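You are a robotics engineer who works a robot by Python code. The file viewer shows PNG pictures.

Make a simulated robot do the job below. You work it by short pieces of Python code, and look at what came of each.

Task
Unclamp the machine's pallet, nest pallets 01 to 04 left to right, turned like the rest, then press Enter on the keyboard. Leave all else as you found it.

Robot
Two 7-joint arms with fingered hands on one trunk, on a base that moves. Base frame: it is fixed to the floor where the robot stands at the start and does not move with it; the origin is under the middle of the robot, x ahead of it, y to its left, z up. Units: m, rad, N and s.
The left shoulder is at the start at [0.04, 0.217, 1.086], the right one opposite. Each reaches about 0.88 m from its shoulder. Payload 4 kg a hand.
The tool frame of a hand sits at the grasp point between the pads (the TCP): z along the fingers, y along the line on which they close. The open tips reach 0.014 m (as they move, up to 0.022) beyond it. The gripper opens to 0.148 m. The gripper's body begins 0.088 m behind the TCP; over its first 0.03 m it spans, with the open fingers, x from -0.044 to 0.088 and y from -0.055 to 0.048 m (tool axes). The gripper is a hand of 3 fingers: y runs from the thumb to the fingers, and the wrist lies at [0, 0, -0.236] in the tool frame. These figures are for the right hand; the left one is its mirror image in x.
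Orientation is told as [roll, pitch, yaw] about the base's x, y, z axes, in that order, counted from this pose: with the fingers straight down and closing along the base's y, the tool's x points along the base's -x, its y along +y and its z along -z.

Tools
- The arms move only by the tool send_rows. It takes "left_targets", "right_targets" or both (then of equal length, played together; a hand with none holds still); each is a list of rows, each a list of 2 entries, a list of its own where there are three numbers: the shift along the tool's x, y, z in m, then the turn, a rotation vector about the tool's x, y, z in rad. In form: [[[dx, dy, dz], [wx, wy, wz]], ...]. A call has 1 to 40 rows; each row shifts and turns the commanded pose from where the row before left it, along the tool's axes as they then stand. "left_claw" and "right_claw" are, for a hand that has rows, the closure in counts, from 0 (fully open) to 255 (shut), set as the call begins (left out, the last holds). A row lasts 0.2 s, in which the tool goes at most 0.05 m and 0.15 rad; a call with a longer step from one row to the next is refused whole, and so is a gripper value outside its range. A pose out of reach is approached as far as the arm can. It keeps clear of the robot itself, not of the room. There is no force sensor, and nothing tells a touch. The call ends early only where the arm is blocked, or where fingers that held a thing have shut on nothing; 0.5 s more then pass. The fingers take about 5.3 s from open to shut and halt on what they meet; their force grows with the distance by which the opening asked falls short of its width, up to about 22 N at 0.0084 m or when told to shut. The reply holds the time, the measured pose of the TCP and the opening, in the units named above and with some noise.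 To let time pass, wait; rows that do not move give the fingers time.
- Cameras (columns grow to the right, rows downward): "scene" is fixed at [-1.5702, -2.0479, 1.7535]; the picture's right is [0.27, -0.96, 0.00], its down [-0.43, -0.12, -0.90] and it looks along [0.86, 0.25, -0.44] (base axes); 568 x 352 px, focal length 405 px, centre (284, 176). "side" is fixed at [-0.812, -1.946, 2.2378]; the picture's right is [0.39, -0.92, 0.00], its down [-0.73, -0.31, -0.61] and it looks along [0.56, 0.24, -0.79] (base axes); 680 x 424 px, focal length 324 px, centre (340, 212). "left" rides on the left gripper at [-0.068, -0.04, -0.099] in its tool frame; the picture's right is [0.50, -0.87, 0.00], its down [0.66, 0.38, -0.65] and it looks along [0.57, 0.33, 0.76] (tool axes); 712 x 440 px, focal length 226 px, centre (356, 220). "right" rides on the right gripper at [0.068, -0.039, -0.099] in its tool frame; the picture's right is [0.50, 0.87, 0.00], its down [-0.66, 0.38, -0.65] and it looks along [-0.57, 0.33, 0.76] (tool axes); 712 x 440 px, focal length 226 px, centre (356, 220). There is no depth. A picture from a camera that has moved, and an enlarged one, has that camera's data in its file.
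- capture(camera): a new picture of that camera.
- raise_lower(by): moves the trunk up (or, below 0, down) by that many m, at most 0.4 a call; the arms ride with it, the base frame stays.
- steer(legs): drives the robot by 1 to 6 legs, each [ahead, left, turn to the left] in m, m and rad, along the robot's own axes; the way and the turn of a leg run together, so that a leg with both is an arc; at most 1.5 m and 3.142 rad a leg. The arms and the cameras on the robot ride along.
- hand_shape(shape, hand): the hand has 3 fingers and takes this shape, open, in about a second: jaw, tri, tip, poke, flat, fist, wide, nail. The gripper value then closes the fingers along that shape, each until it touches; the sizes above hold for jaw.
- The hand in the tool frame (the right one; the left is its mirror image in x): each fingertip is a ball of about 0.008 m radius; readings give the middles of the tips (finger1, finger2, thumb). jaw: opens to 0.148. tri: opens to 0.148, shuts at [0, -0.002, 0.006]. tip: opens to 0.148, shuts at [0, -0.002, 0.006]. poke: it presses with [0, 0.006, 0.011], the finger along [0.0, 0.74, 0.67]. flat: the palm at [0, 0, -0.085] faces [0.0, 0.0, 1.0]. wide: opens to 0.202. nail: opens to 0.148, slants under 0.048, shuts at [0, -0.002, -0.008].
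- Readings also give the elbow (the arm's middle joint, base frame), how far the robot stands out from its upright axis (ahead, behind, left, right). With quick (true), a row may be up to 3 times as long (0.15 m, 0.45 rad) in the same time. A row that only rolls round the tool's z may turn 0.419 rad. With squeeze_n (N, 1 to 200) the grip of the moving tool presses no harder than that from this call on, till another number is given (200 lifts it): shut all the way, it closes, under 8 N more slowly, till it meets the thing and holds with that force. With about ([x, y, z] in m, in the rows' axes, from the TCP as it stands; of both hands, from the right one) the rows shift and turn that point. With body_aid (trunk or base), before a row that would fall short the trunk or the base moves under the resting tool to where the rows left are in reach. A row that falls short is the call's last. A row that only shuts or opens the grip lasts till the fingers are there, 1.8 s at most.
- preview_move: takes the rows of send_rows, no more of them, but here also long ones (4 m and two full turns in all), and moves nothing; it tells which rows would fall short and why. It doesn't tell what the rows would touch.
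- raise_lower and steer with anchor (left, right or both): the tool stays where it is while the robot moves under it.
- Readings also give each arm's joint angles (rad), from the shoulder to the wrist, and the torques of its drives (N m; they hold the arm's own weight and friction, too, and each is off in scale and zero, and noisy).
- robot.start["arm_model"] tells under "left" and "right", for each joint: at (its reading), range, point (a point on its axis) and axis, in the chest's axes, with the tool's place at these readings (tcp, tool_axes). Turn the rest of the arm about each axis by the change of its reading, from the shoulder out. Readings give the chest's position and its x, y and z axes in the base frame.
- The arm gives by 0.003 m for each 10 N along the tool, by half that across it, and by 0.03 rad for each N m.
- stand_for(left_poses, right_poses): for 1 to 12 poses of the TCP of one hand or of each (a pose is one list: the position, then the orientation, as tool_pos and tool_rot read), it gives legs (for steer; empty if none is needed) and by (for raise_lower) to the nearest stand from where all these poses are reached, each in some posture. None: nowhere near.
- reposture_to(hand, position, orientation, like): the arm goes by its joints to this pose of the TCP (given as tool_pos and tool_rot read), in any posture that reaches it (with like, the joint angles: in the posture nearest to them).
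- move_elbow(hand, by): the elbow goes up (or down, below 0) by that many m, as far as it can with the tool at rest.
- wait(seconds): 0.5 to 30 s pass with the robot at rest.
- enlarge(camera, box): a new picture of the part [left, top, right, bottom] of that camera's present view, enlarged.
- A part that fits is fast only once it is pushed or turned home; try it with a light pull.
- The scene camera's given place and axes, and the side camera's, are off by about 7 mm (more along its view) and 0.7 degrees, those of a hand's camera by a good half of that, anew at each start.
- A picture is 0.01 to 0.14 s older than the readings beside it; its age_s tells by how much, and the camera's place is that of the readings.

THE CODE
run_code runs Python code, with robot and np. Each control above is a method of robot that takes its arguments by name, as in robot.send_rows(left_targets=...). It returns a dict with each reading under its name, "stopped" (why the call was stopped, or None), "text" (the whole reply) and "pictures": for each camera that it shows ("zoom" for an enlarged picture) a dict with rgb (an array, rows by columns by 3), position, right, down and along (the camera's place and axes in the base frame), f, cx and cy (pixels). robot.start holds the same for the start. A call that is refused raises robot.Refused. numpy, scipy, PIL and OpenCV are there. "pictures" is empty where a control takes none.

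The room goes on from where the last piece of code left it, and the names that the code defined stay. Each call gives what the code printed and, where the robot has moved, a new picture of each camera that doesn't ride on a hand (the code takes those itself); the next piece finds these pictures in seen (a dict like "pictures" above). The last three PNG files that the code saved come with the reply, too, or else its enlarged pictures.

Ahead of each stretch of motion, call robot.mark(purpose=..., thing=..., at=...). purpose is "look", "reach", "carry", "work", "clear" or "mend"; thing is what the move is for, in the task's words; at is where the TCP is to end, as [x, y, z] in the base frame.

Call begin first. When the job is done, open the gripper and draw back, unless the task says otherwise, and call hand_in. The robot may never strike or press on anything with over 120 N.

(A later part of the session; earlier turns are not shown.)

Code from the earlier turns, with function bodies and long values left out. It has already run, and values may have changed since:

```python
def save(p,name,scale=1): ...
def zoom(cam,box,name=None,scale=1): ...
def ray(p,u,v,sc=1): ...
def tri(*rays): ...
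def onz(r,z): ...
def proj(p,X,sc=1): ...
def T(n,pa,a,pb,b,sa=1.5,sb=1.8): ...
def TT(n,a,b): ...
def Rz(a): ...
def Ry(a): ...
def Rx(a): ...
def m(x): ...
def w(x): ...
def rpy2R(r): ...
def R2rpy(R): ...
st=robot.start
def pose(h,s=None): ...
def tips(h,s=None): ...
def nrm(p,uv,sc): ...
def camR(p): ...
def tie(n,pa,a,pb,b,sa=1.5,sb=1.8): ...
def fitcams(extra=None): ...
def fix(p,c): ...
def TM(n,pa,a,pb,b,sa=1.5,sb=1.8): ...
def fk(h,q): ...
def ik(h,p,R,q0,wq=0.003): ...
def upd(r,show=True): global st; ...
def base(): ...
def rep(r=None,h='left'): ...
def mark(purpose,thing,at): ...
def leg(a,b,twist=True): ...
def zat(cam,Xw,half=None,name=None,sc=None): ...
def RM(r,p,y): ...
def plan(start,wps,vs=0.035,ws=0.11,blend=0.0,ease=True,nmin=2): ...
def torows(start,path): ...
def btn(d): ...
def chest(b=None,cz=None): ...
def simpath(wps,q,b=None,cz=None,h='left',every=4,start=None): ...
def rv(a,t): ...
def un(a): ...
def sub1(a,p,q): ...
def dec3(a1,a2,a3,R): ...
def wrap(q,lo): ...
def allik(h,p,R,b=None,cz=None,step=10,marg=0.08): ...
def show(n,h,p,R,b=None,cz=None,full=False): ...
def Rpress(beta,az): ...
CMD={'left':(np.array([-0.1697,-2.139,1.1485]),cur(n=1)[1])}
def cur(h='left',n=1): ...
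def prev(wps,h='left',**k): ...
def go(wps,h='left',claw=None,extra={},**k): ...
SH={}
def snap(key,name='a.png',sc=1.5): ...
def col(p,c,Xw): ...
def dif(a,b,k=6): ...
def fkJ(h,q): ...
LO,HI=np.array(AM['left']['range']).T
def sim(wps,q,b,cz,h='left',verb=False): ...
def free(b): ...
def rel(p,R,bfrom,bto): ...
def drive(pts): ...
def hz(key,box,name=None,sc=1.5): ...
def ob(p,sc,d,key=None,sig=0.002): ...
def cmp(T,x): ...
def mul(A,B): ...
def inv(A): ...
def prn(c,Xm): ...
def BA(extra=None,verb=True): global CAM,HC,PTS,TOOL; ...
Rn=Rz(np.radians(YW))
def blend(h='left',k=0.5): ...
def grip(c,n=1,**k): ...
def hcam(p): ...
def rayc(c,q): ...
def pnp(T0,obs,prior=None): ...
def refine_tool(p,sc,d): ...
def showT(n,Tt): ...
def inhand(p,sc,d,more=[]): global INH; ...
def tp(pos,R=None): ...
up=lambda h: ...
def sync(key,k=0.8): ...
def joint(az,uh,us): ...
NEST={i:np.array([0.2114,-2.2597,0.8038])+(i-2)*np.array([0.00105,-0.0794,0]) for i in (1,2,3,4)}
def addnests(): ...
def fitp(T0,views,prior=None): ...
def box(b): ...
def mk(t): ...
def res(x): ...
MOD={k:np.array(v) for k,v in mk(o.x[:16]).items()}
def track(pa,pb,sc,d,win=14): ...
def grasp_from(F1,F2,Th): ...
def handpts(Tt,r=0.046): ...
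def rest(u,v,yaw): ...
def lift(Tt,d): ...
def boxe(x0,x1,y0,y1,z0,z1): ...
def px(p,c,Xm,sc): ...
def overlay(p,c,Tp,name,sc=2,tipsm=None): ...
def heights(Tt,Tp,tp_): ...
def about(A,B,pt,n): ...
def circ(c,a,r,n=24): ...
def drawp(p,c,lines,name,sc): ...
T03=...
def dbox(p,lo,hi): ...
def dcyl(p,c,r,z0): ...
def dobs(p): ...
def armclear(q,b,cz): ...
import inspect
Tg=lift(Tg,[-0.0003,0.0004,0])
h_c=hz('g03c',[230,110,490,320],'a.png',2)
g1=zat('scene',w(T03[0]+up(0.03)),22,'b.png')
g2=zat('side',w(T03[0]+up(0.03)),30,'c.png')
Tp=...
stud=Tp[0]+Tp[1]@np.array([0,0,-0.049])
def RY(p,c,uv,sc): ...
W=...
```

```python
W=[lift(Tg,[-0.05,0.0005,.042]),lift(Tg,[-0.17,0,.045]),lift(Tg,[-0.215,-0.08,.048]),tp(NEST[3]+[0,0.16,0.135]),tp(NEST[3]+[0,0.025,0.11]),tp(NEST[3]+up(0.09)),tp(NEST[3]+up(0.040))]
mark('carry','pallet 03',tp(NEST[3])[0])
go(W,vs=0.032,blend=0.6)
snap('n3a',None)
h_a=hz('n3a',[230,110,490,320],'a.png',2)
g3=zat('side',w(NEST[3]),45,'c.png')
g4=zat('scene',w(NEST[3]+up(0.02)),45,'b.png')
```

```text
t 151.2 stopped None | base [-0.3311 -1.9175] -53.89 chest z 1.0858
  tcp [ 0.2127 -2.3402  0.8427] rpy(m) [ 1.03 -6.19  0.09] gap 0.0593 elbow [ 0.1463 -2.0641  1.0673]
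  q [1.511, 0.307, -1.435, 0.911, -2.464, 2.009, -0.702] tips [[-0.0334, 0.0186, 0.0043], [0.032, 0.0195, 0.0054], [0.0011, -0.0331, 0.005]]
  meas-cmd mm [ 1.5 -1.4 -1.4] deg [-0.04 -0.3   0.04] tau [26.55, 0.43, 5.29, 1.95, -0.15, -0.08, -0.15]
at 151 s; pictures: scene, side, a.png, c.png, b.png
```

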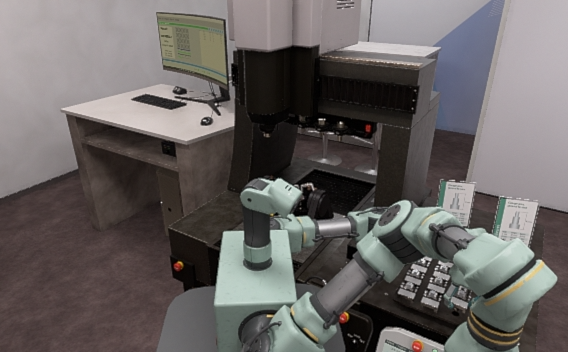

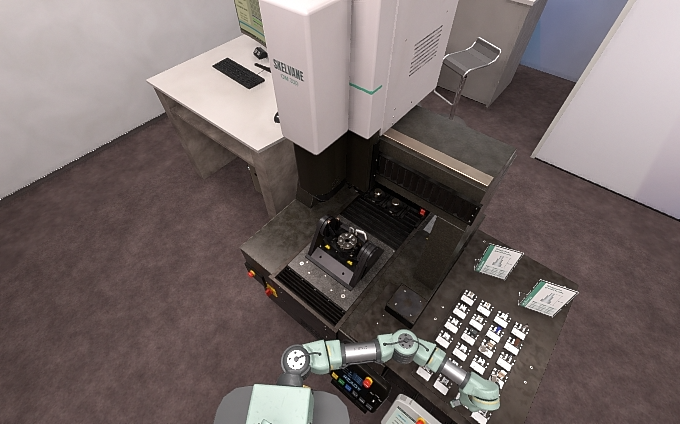

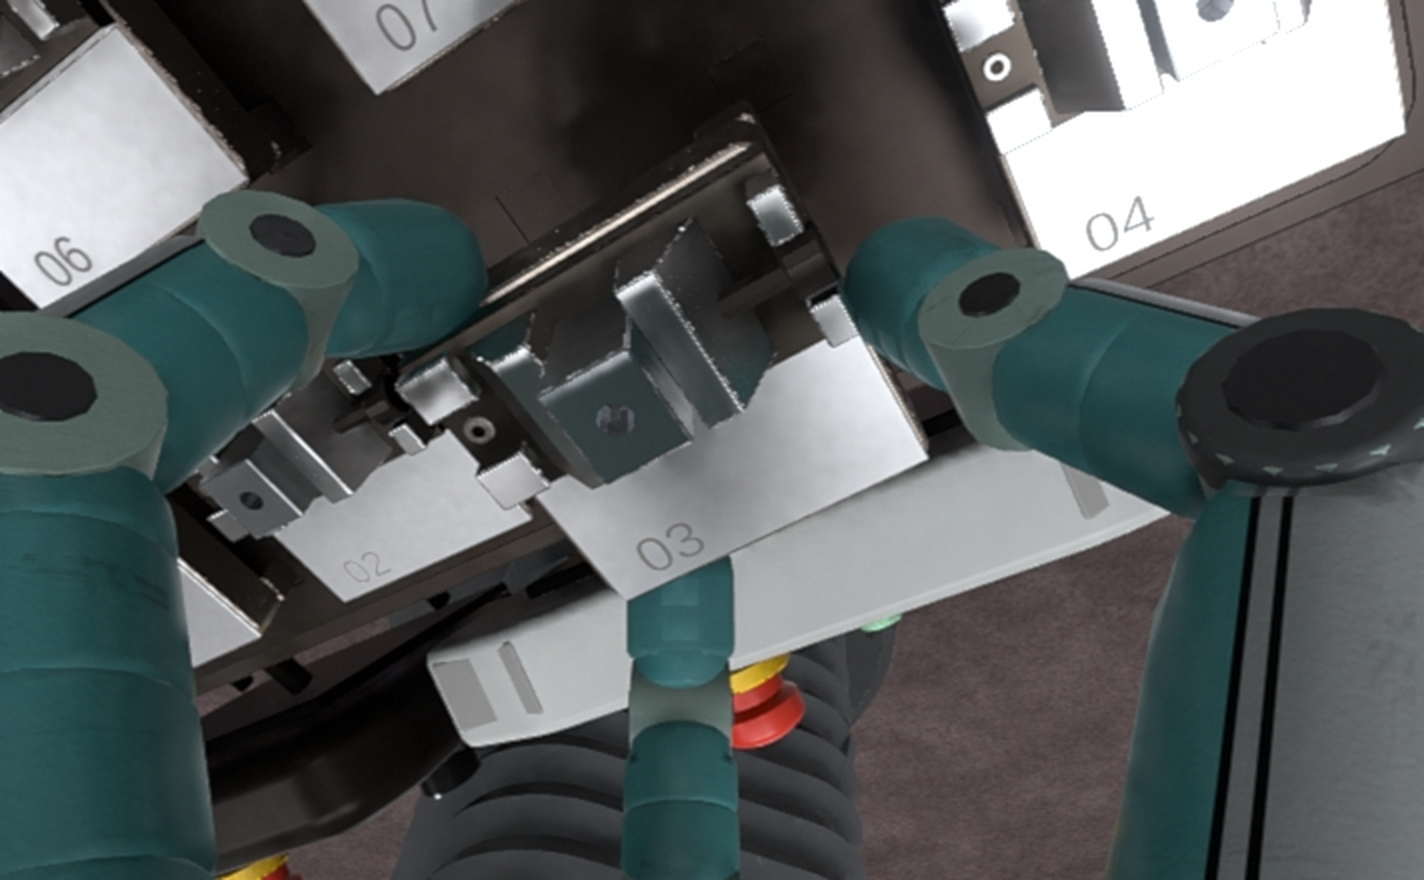

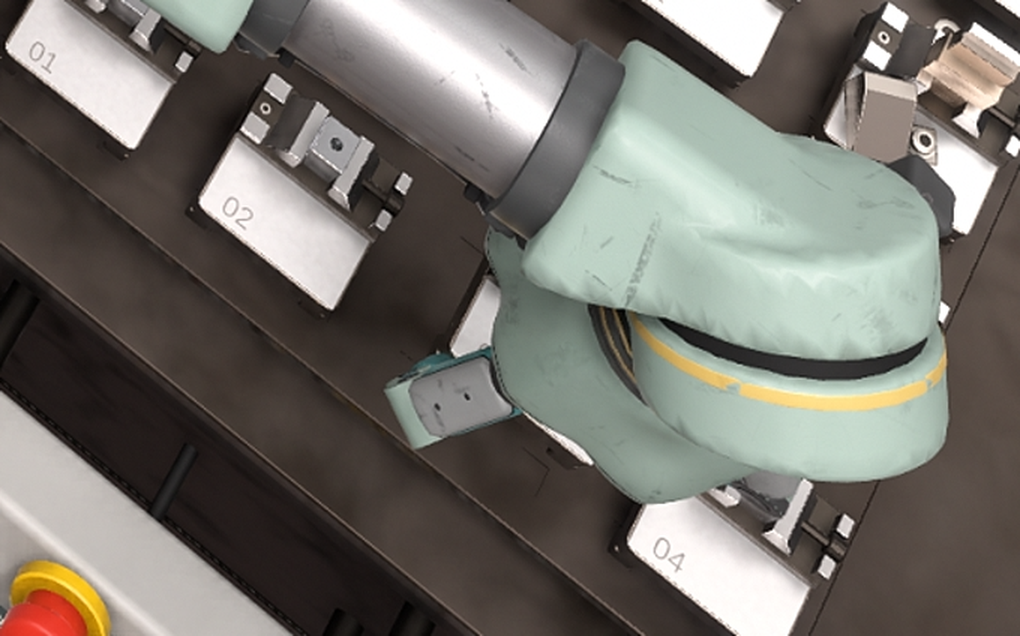

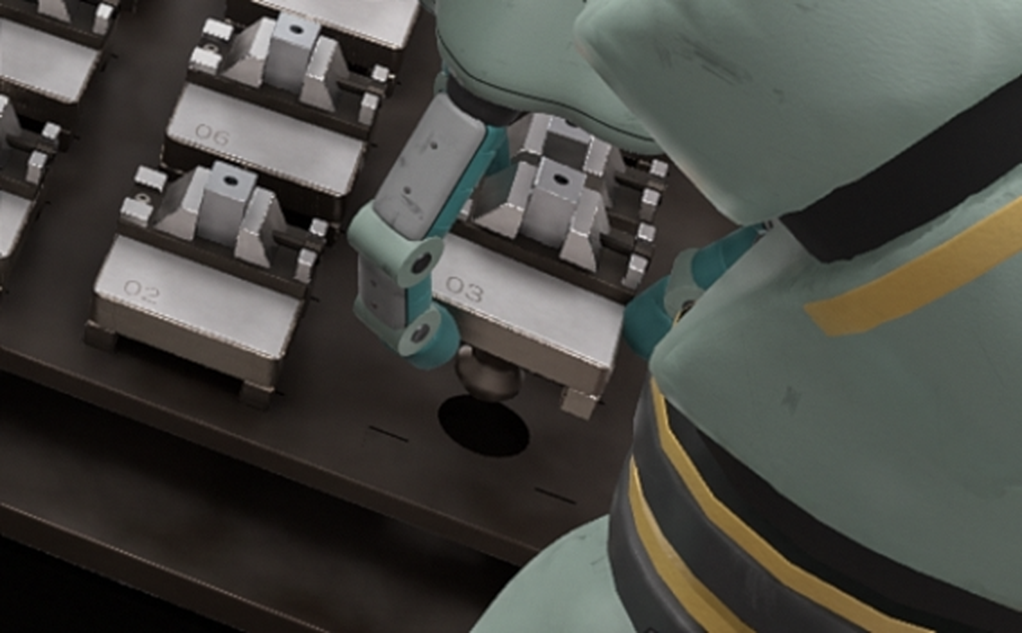

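```python
print([k for k in PTS if not k.startswith('N')])
Tp=inhand(h_a,2,dict(top=(615,419),scr=(479,430),FL=(627,599),FR=(928,459),lb=(436,391),lf=(513,481),rb=(775,214),rf=(833,319)))
h_b=hz('n3a',[170,0,550,280],'b.png',2)
```

```text
['hole2', '04top', '02top', '06top', '07top', '03top', '03FL', '03FR', '03ML', '03MR', 'postRF', '01hole', '01corner', '01ball', 'CLAMP', 'START', 'PARK', 'LED', 'STOP', 'washer', 'washer2', 'enter', 'kbFR', 'kbFL', 'lens', 'screw', 'washer1', '05top', '04scr', '05scr', '06scr', '02scr', '04FL', '04FR', '05FL', '05FR', '06FL', '06FR', 'n2BL', 'n2BR', '07scr', '07FL', '07FR', 'n4BL', 'n4BR', 'n4FR', 'hole4', 'pwBL', 'pwBR', 'pwFL', 'pwFR', 'plb', 'plf', 'prb', 'prf', 'ptop', 'pscr', 'pFL', 'pFR', 'pjLB', 'pjRB']
  pnp rms 0.42 max 0.84 sd mm [0.2 0.2 0.4] deg [0.4 0.4 0.2]
pallet [ 0.2137 -2.3408  0.841 ] [ 4.9  -0.22  1.38]
in hand [-0.0009 -0.0007  0.0018] [-176.     -5.99  178.8 ]
tips in pallet frame mm [[33.0, 18.6, -0.3], [-31.9, 20.3, -8.4], [-2.3, -32.5, -1.2]]
at 151 s; pictures: b.png
```

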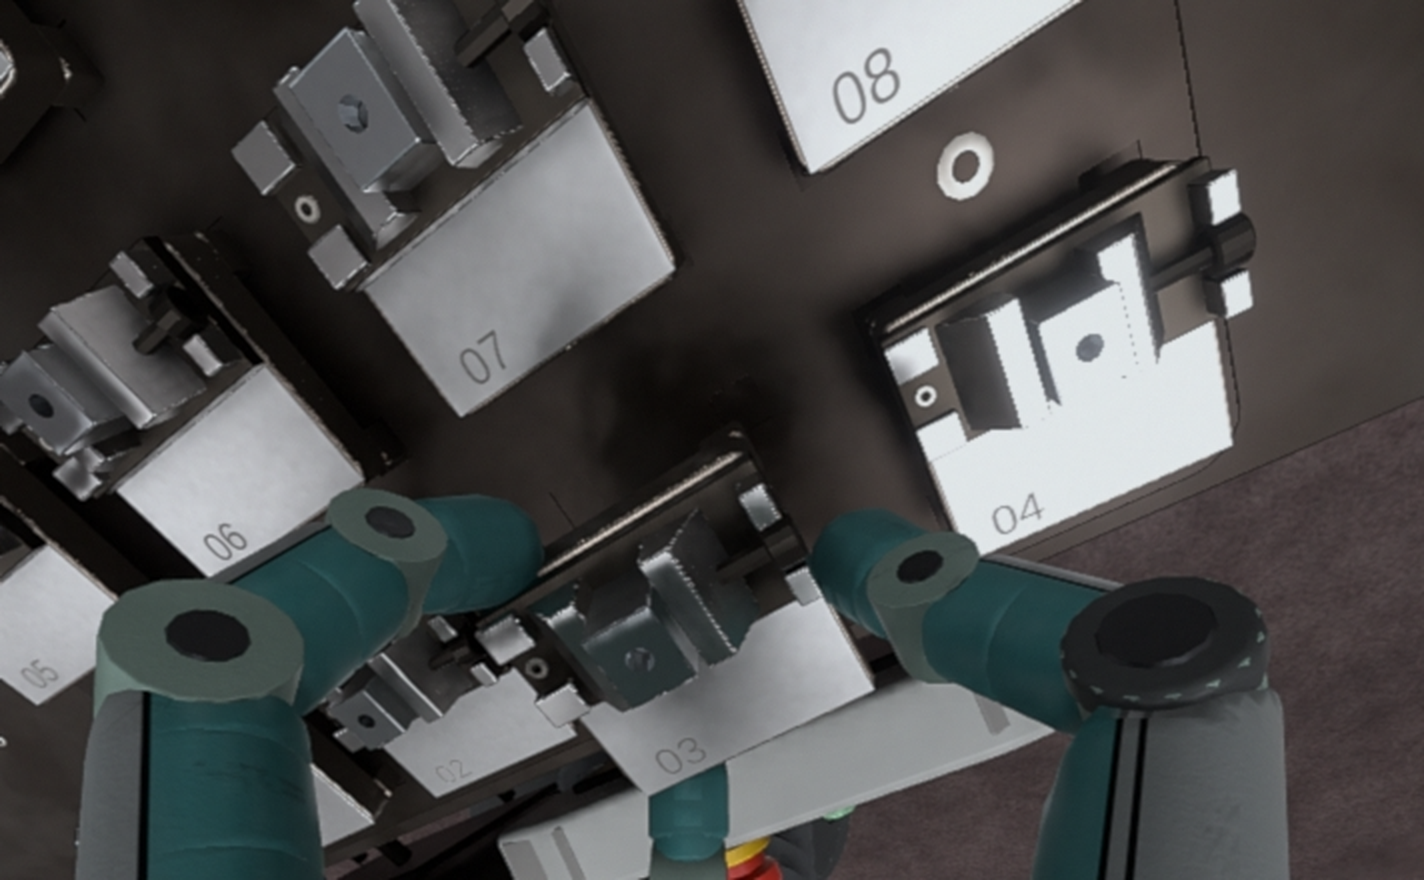

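```python
refine_tool(h_b,2,{'07top':(353,114),'07scr':(307,209),'07FL':(462,416),'07FR':(676,268),'06top':(41,405),'06FL':(207,578),'06FR':(364,478),'washer2':(965,166)})
Tp=inhand(h_a,2,dict(top=(615,419),scr=(479,430),FL=(627,599),FR=(928,459),lb=(436,391),lf=(513,481),rb=(775,214),rf=(833,319)),[(g4,'scene',1.8,dict(top=(561,180),FR=(610,370)))])
print(NEST[3])
if np.linalg.norm(Tp[0][:2]-NEST[3][:2])<0.005:
    sync('n3a',0.5)
    go([tp(NEST[3]+up(0.032)),tp(NEST[3]+up(0.0065))],vs=0.008,ws=0.05)
    snap('n3b',None)
    h_a=hz('n3b',[230,110,490,320],'a.png',2)
    h_b=hz('n3b',[170,0,550,280],'b.png',2)
    g4=zat('scene',w(NEST[3]),30,'c.png')
```

```text
tool refined [ 0.1541 -0.0888  0.2358] [ 0.0239  0.0469 -0.0592] rms 1.63
  pnp rms 0.44 max 0.90 sd mm [0.2 0.2 0.3] deg [0.4 0.4 0.2]
pallet [ 0.2139 -2.341   0.8413] [ 4.86 -0.23  1.43]
in hand [-0.0009 -0.0007  0.0017] [-176.     -5.93  178.81]
tips in pallet frame mm [[32.9, 18.7, -0.5], [-32.0, 20.4, -8.5], [-2.4, -32.5, -1.3]]
[ 0.2124 -2.3391  0.8045]
t 153.0 stopped None | base [-0.3311 -1.9175] -53.89 chest z 1.0858
  tcp [ 0.2131 -2.3396  0.8132] rpy(m) [-3.95 -6.02  0.09] gap 0.0595 elbow [ 0.1632 -2.0381  1.0409]
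  q [1.424, 0.382, -1.372, 1.054, -2.478, 1.895, -0.59] tips [[-0.0334, 0.0186, 0.0043], [0.032, 0.0195, 0.0054], [0.0, -0.034, 0.0046]]
  meas-cmd mm [ 1.8 -1.4  0.6] deg [-0.06 -0.02  0.16] tau [25.27, 0.53, 6.12, 2.27, -0.36, -0.23, -0.03]
at 153 s; pictures: scene, side, a.png, b.png, c.png
```

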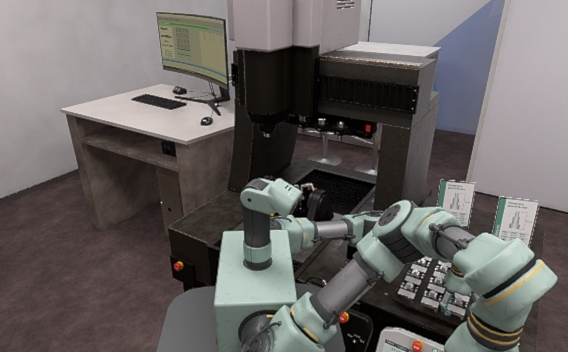

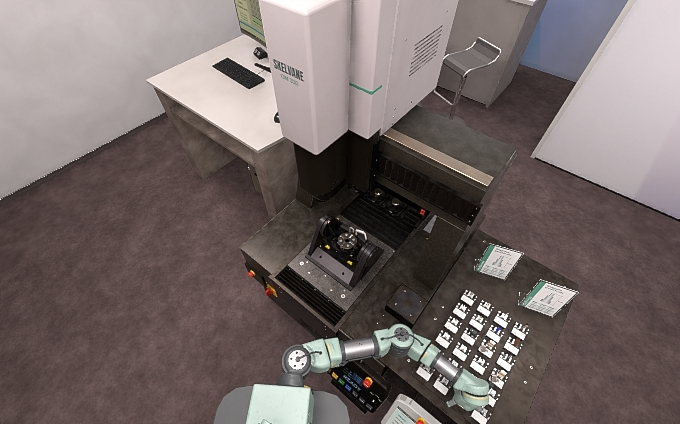

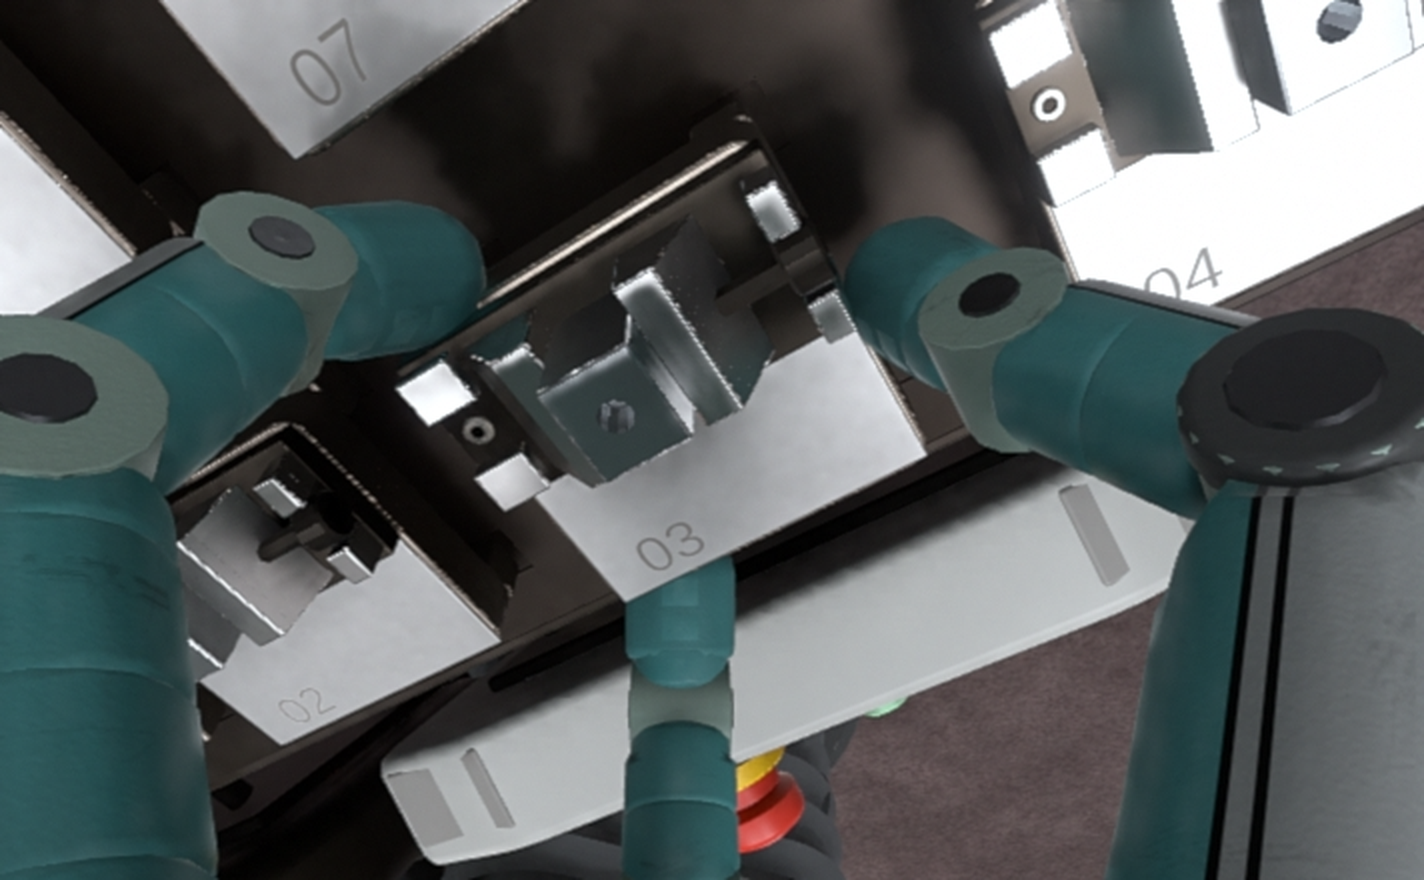

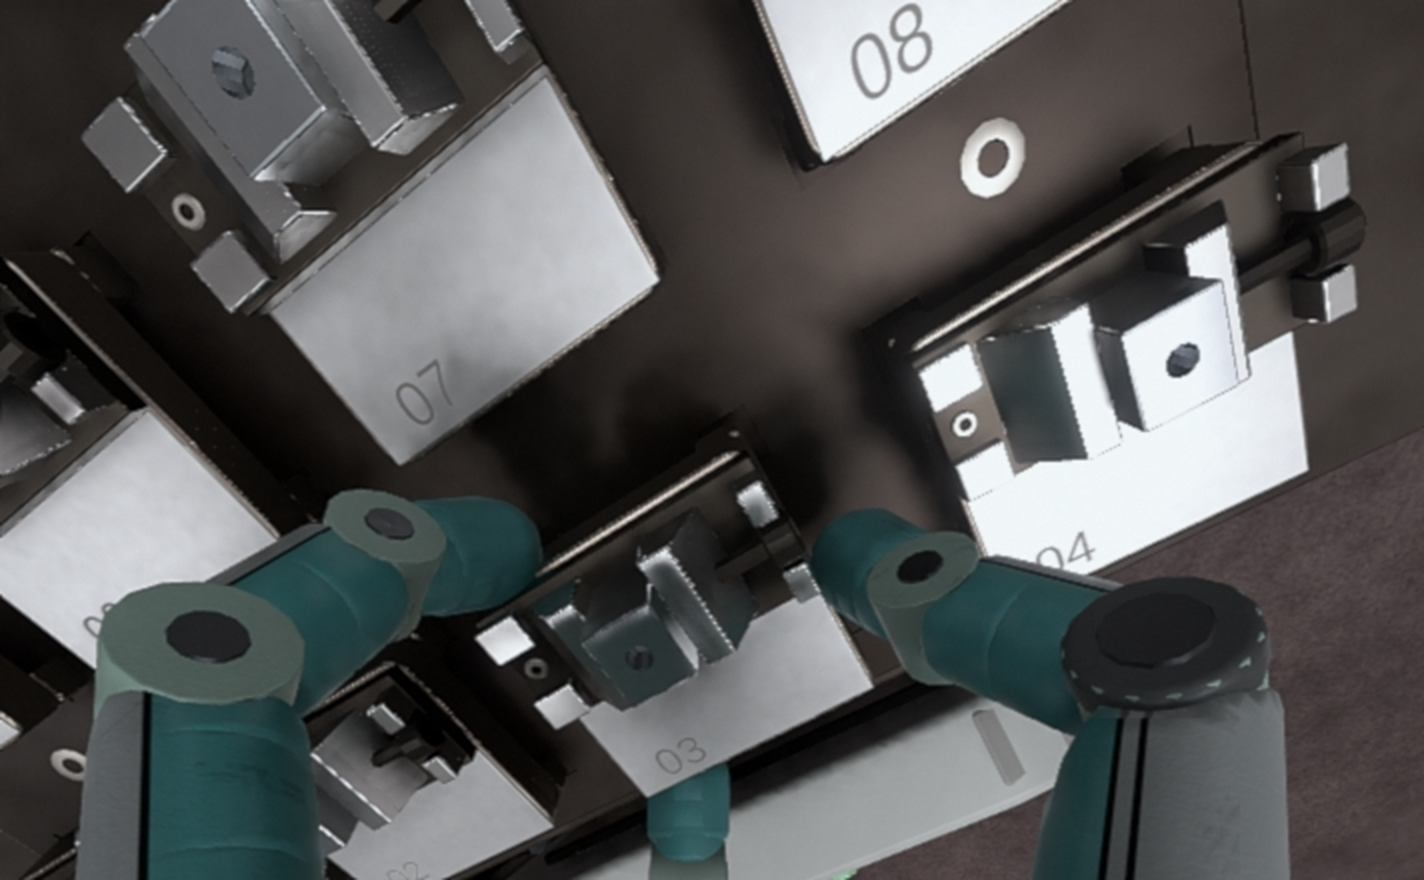

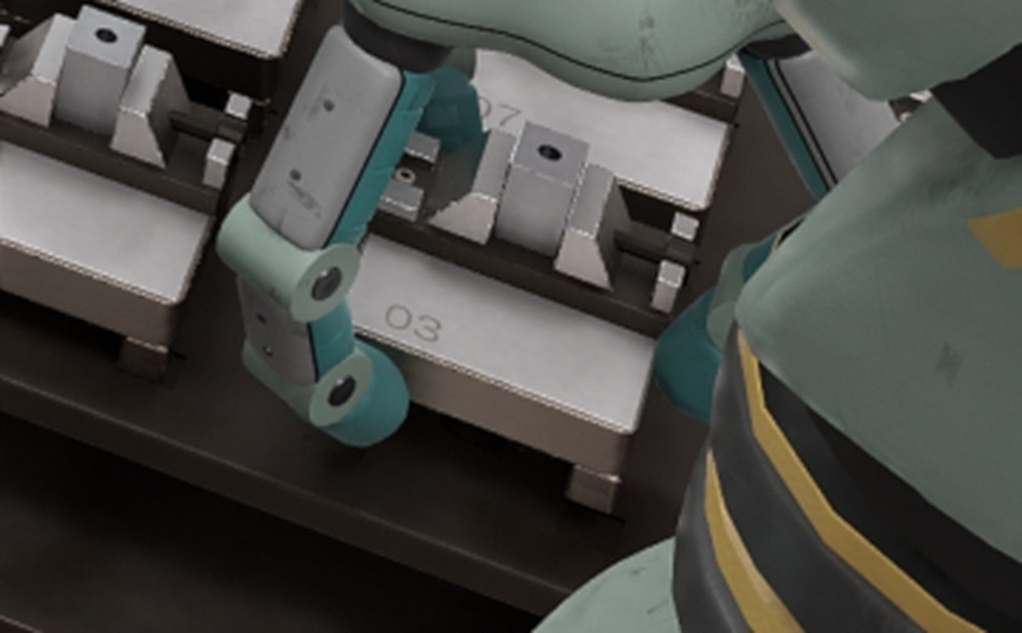

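```python
refine_tool(h_b,2,{'07top':(233,73),'07scr':(188,212),'07FL':(401,465),'07FR':(659,281),'washer1':(70,765),'washer2':(993,158)})
Tp=inhand(h_a,2,dict(top=(616,416),scr=(478,430),FL=(625,602),FR=(926,455),lb=(436,392),lf=(511,482),rb=(773,210),rf=(831,316)),[(g4,'scene',1.8,dict(top=(548,151),scr=(405,175),FR=(634,432)))])
print(NEST[3], CMD['left'][0], tp(NEST[3]+up(0.0065))[0])
print('04 by this picture', pnp((NEST[4],Rn),[(MOD[n],hcam(h_b),nrm(h_b,uv,2),.002) for n,uv in dict(top=(1183,360),scr=(964,424),FR=(1309,469),lb=(951,380),lf=(986,470),rb=(1328,175),rf=(1339,293)).items()])[0],NEST[4])
```

```text
tool refined [-0.5033  1.7216 -0.3432] [0.004  0.0901 0.0138] rms 0.99
  pnp rms 0.44 max 1.11 sd mm [0.2 0.2 0.3] deg [0.4 0.4 0.2]
pallet [ 0.2138 -2.3385  0.8111] [1.1  0.29 1.  ]
in hand [-0.001  -0.0005  0.0019] [-174.82   -6.14  178.63]
tips in pallet frame mm [[32.9, 18.3, -0.5], [-32.0, 20.1, -8.8], [-1.5, -33.6, 0.2]]
[ 0.2124 -2.3391  0.8045] [ 0.2113 -2.3383  0.8126] [ 0.2112 -2.3384  0.8127]
  pnp rms 0.65 max 1.70 sd mm [0.2 0.3 0.5] deg [0.4 0.4 0.2]
04 by this picture [ 0.2127 -2.4192  0.8037] [ 0.2135 -2.4185  0.8045]
at 153 s; pictures: none, as the robot has not moved
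```

```python
p,R=CMD['left'];R2=Rx(np.radians(-0.8))@R if abs(Rx(np.pi)[1,1]+1)<1e-6 else Rx(-0.8)@R
go([(p+[-0.0016,-0.0004,-0.0025],R2),(p+[-0.0016,-0.0004,-0.0078],R2)],vs=0.003)
snap('n3c',None)
h_a=hz('n3c',[230,110,490,320],'a.png',2)
h_b=hz('n3c',[170,0,550,280],'b.png',2)
g4=zat('scene',w(NEST[3]),30,'c.png')
```

```text
t 154.4 stopped None | base [-0.3311 -1.9175] -53.89 chest z 1.0859
  tcp [ 0.2105 -2.3383  0.8062] rpy(m) [-4.64 -6.02  0.14] gap 0.0594 elbow [ 0.1638 -2.0347  1.0335]
  q [1.403, 0.394, -1.36, 1.084, -2.484, 1.873, -0.562] tips [[-0.0334, 0.0186, 0.0043], [0.032, 0.0195, 0.0054], [0.0, -0.034, 0.0046]]
  meas-cmd mm [0.8 0.4 1.4] deg [ 0.06 -0.02  0.14] tau [24.03, 0.6, 5.38, 2.15, -0.25, -0.05, -0.09]
at 154 s; pictures: scene, side, a.png, b.png, c.png
```

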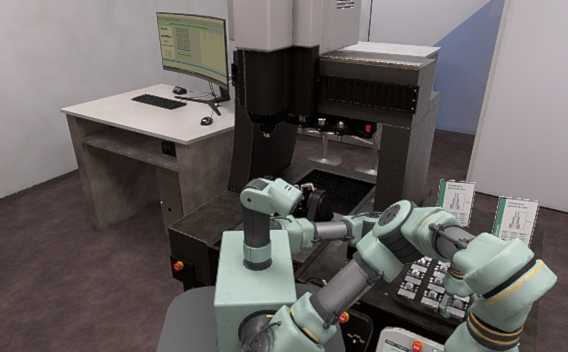

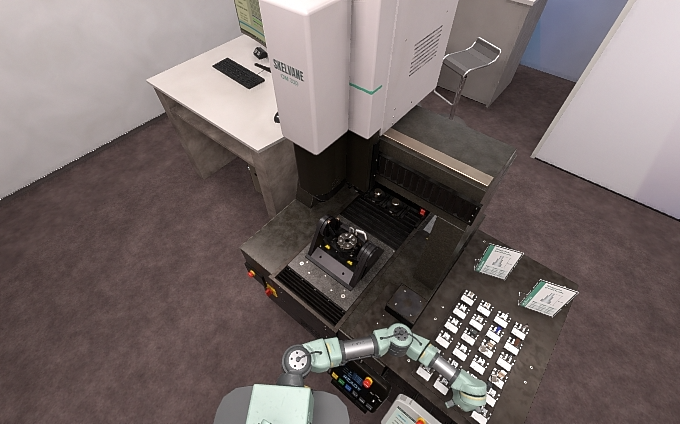

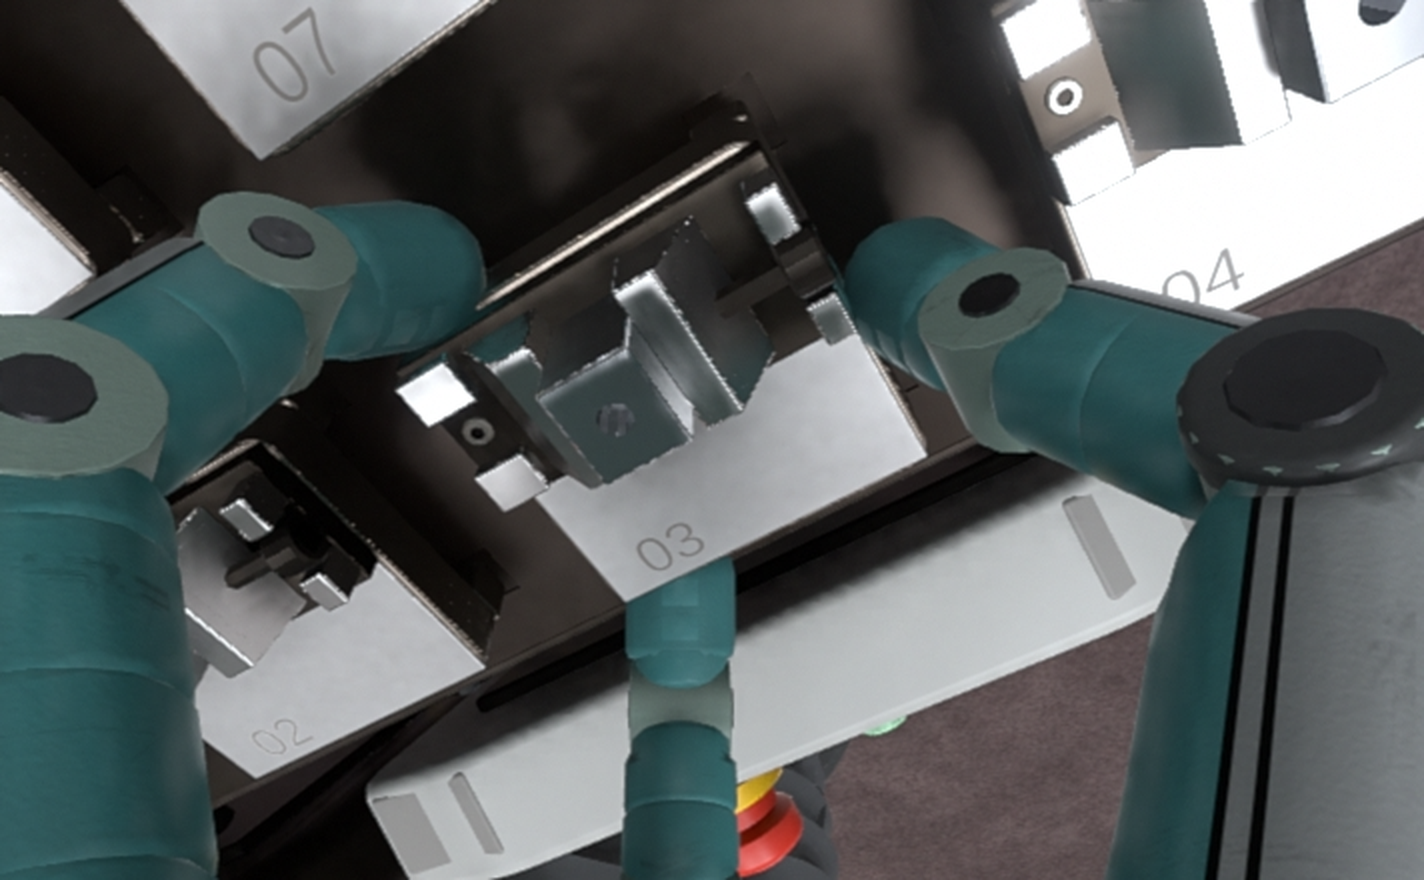

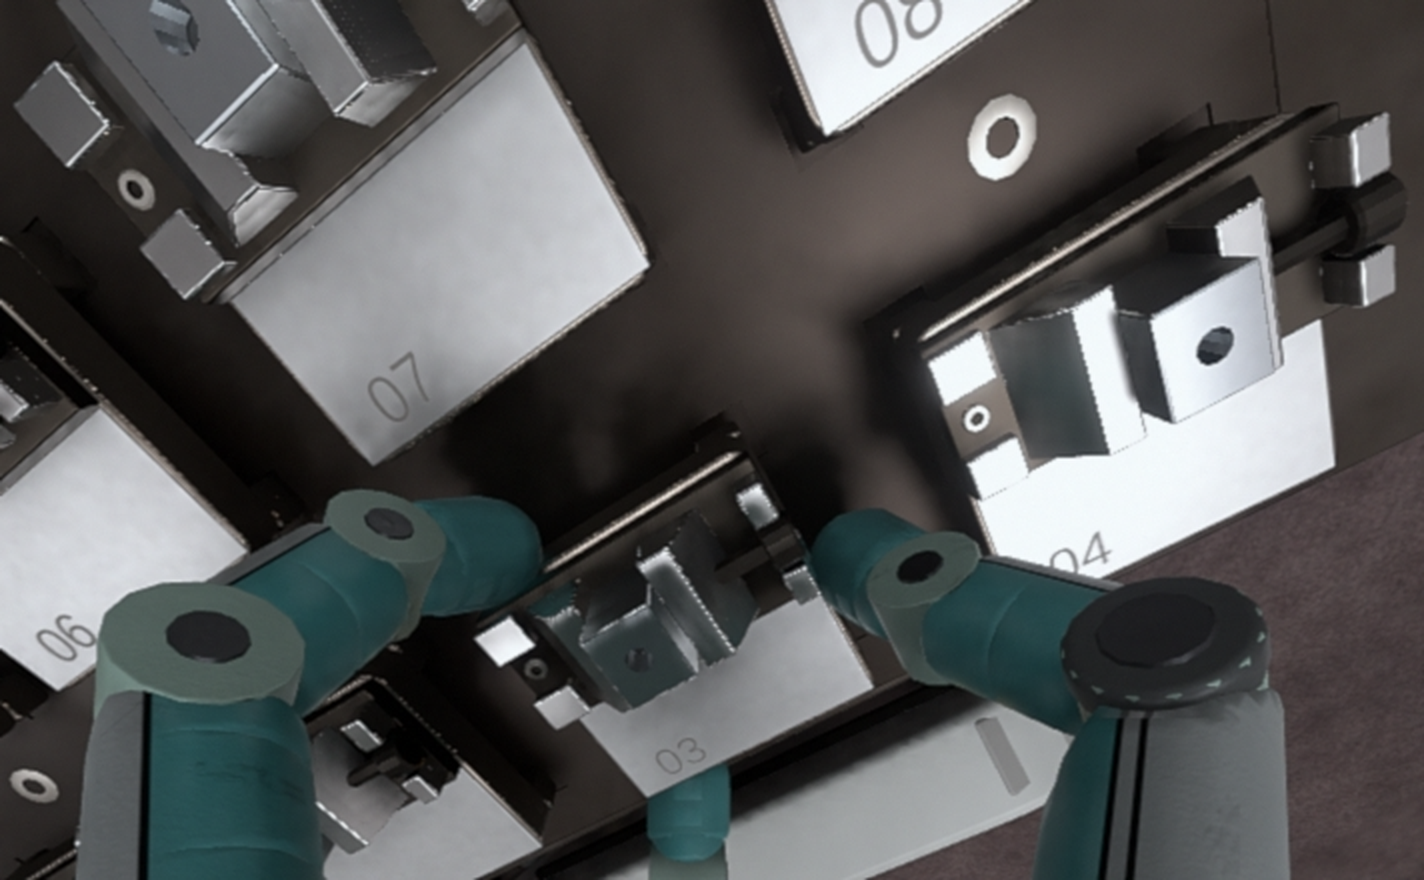

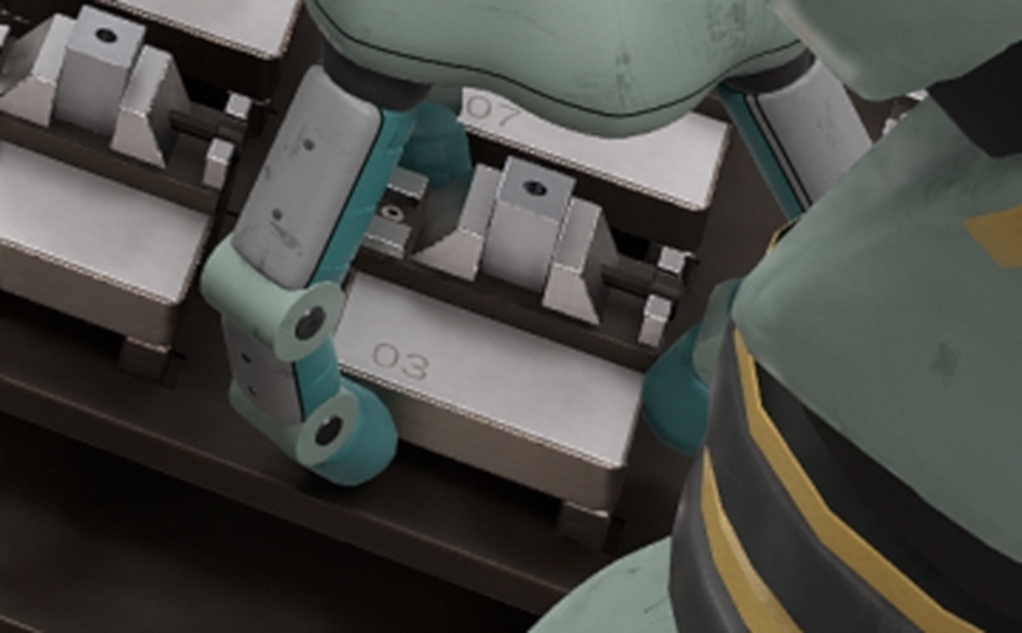

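```python
refine_tool(h_b,2,{'07top':(176,26),'07scr':(136,189),'07FL':(373,465),'07FR':(648,265),'washer1':(34,786),'washer2':(1002,137),'06FR':(247,549),'06FL':(59,690)})
Tp=inhand(h_a,2,dict(top=(615,419),scr=(478,432),FL=(625,602),FR=(926,456),lb=(436,394),lf=(511,483),rb=(773,212),rf=(832,317)),[(g4,'scene',1.8,dict(top=(534,188),scr=(392,212),FR=(623,466)))])
print(Tp[0]-NEST[3])
if np.abs(Tp[0]-NEST[3]).max()<0.0013:
    p,R=CMD['left']
    mark('clear','pallet 03',p+up(0.2))
    grip(144,1)
    snap('n3d',None)
    h_a=hz('n3d',[230,110,490,320],'a.png',2)
    g4=zat('scene',w(NEST[3]),30,'c.png')
    g3=zat('side',w(NEST[3]),45,'b.png')
```

```text
tool refined [-0.3369  0.7783 -0.5489] [0.1663 0.0745 0.0931] rms 1.22
  pnp rms 0.41 max 0.72 sd mm [0.2 0.2 0.3] deg [0.4 0.4 0.2]
pallet [ 0.2114 -2.3381  0.8041] [0.04 0.04 0.96]
in hand [-0.001  -0.0005  0.0017] [-175.04   -5.89  178.58]
tips in pallet frame mm [[33.0, 18.3, -0.8], [-31.9, 20.1, -8.8], [-1.5, -33.6, -0.1]]
[-0.0011  0.001  -0.0004]
t 155.2 stopped None | base [-0.3311 -1.9175] -53.89 chest z 1.0859
  tcp [ 0.2108 -2.3386  0.806 ] rpy(m) [-4.64 -6.02  0.14] gap 0.0641 elbow [ 0.1623 -2.0332  1.0308]
  q [1.403, 0.391, -1.361, 1.079, -2.484, 1.871, -0.564] tips [[-0.0354, 0.0199, 0.005], [0.0342, 0.02, 0.0051], [-0.0003, -0.0367, 0.0039]]
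  radii [0.0406 0.0396 0.0367] tau [22.75, 0.06, 4.95, 2.1, -0.16, -0.05, -0.07]
at 155 s; pictures: scene, side, a.png, c.png, b.png
```

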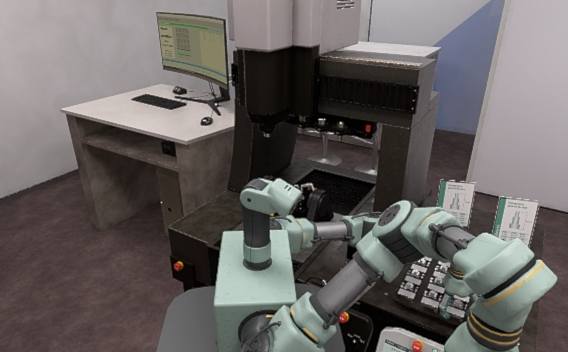

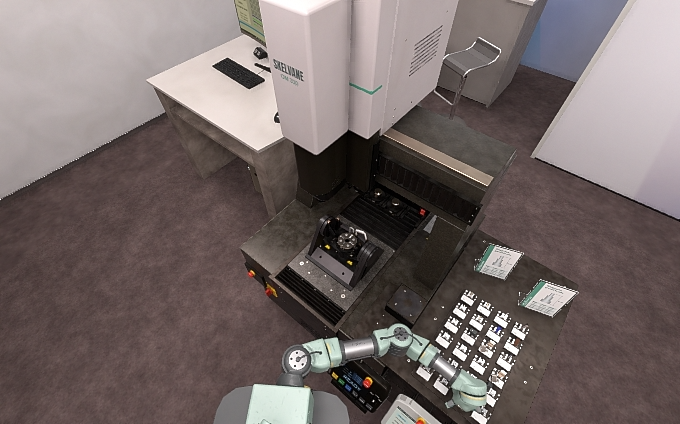

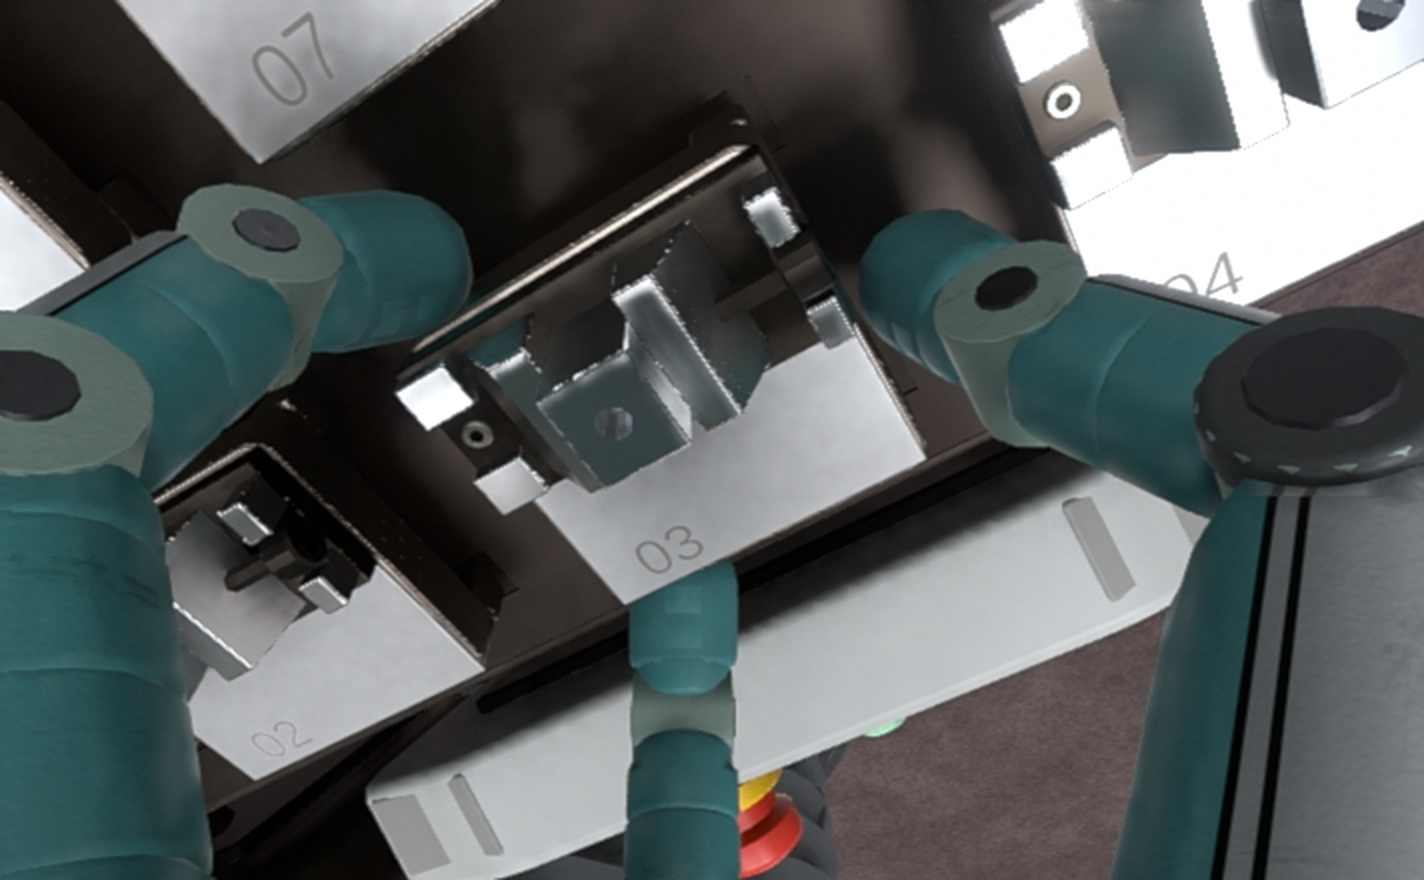

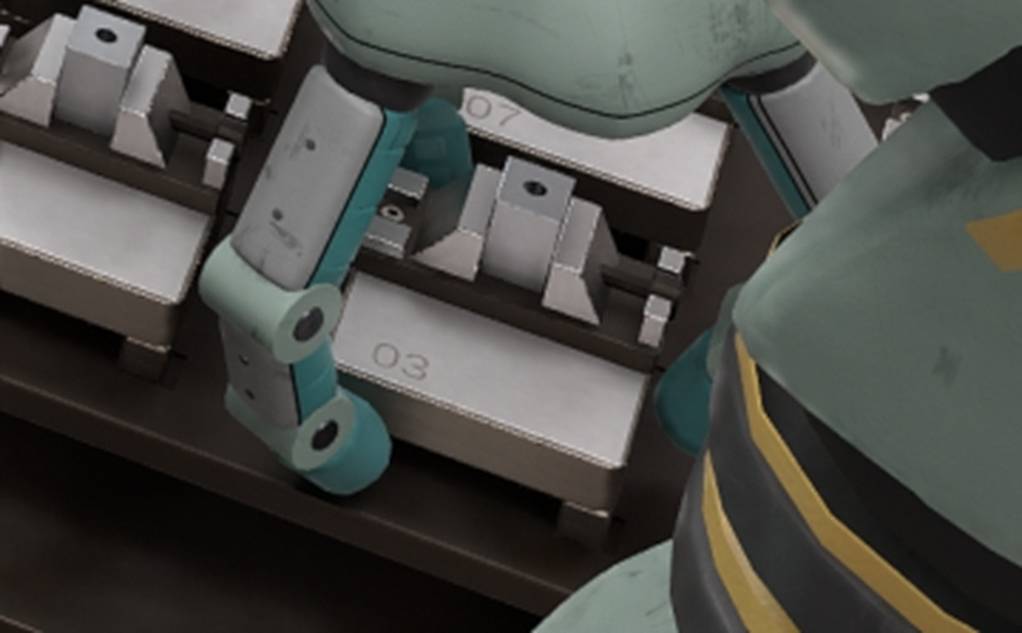

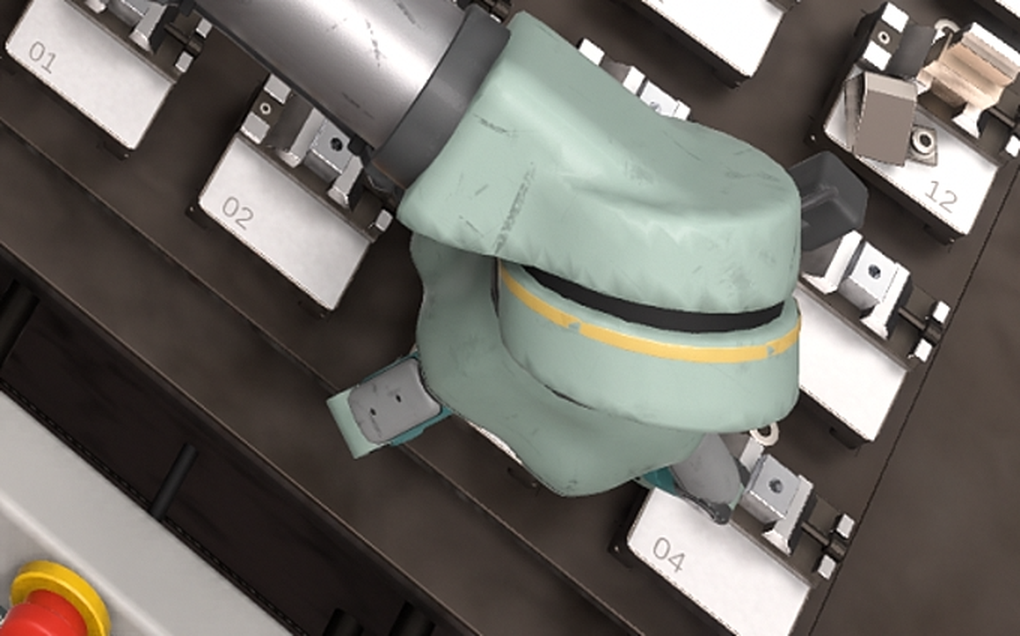

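```python
print(LO,HI,st['trunk travel left (down, up)'],st['stands out'])
p,R=CMD['left']
E=PTS['enter']
for z,rp in ((1.08,(-18,-12,-8)),(1.08,(-10,-6,-8)),(1.06,(-18,-12,-8))):
  for uv in ((0.10,-2.25),(0.12,-2.30)):
    Wc=[(p+[0,0.001,0.004],R),(p+[0,0.002,0.03],R),(p+[0,0.002,0.07],R),(np.r_[uv,z],RM(*rp))]
    q1,i1=sim(Wc,st['left_joint angles'],base(),1.086)
    b2=np.array([0.19,-0.20,np.radians(-48)])
    q2,i2=sim([(E+[-0.02,-0.02,0.08],RM(-8,-6,-3)),(E+up(0.012),RM(-8,-6,-3))],q1,b2,1.086)
    print(z,rp,uv,q1.round(2),i1,q2.round(2),i2)
print(list(SH.keys()))
g1=zoom('scene',[50,0,250,130],'a.png',1.8)
g2=zoom('side',[135,0,300,160],'b.png',1.5)
```

```text
[-1.1519 -0.4014 -2.5656  0.0349 -2.8623 -2.8623 -3.002 ] [2.9671 2.5656 2.5656 2.5133 2.8623 2.8623 3.002 ] [-0.256, 0.249] [0.742, 0.276, 0.404, 0.503]
1.08 (-18, -12, -8) (0.1, -2.25) [ 1.83  0.61 -1.23  1.79 -2.38  2.25 -0.42] {'err': np.float64(0.0), 'mg': np.float64(0.38), 'sing': np.float64(1.86), 'ez': np.float64(1.03), 'trav': np.float64(0.9)} [ 1.93  1.11 -1.62  0.8  -2.3   2.13 -1.84] {'err': np.float64(0.0), 'mg': np.float64(0.48), 'sing': np.float64(2.13), 'ez': np.float64(1.15), 'trav': np.float64(1.7)}
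1.08 (-18, -12, -8) (0.12, -2.3) [ 1.83  0.51 -1.27  1.57 -2.4   2.18 -0.52] {'err': np.float64(0.0), 'mg': np.float64(0.38), 'sing': np.float64(1.86), 'ez': np.float64(1.03), 'trav': np.float64(0.7)} [ 1.93  1.11 -1.63  0.8  -2.3   2.13 -1.83] {'err': np.float64(0.0), 'mg': np.float64(0.49), 'sing': np.float64(2.13), 'ez': np.float64(1.15), 'trav': np.float64(1.6)}
1.08 (-10, -6, -8) (0.1, -2.25) [ 1.88  0.55 -1.3   1.61 -2.31  2.34 -0.55] {'err': np.float64(0.0), 'mg': np.float64(0.38), 'sing': np.float64(1.86), 'ez': np.float64(1.03), 'trav': np.float64(0.8)} [ 1.94  1.11 -1.66  0.8  -2.27  2.11 -1.83] {'err': np.float64(0.0), 'mg': np.float64(0.51), 'sing': np.float64(2.11), 'ez': np.float64(1.15), 'trav': np.float64(1.6)}
1.08 (-10, -6, -8) (0.12, -2.3) [ 1.88  0.44 -1.35  1.35 -2.33  2.29 -0.67] {'err': np.float64(0.0), 'mg': np.float64(0.38), 'sing': np.float64(1.86), 'ez': np.float64(1.03), 'trav': np.float64(0.6)} [ 1.95  1.11 -1.66  0.8  -2.27  2.11 -1.83] {'err': np.float64(0.0), 'mg': np.float64(0.52), 'sing': np.float64(2.11), 'ez': np.float64(1.15), 'trav': np.float64(1.5)}
1.06 (-18, -12, -8) (0.1, -2.25) [ 1.79  0.62 -1.23  1.83 -2.39  2.23 -0.39] {'err': np.float64(0.0), 'mg': np.float64(0.38), 'sing': np.float64(1.86), 'ez': np.float64(1.03), 'trav': np.float64(1.0)} [ 1.92  1.11 -1.61  0.8  -2.31  2.13 -1.84] {'err': np.float64(0.0), 'mg': np.float64(0.47), 'sing': np.float64(2.13), 'ez': np.float64(1.15), 'trav': np.float64(1.8)}
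1.06 (-18, -12, -8) (0.12, -2.3) [ 1.78  0.53 -1.27  1.61 -2.41  2.16 -0.49] {'err': np.float64(0.0), 'mg': np.float64(0.38), 'sing': np.float64(1.86), 'ez': np.float64(1.03), 'trav': np.float64(0.7)} [ 1.93  1.11 -1.62  0.8  -2.3   2.13 -1.84] {'err': np.float64(0.0), 'mg': np.float64(0.48), 'sing': np.float64(2.13), 'ez': np.float64(1.15), 'trav': np.float64(1.6)}
['btn', 'btn2', 'h04', 'p04', 'g04a', 'g04b', 'g04c', 'g04d', 'g04e', 'g04f', 'g04g', 'g04h', 'p02', 'g02a', 'g02b', 'g02c', 'g02d', 'g02e', 'g02f', 'g02g', 'g02h', 'h01', 'p01', 'g01a', 'g01b', 'g01c', 'g01d', 'g01e', 'g01f', 'g01g', 'g01h', 'g01i', 'g01j', 'g01k', 'g01l', 'g01m', 'g01n', 'g01o', 'x', 'h03', 'p03', 'g03', 'g03b', 'g03c', 'n3a', 'n3b', 'n3c', 'n3d']
at 155 s; pictures: a.png, b.png
```

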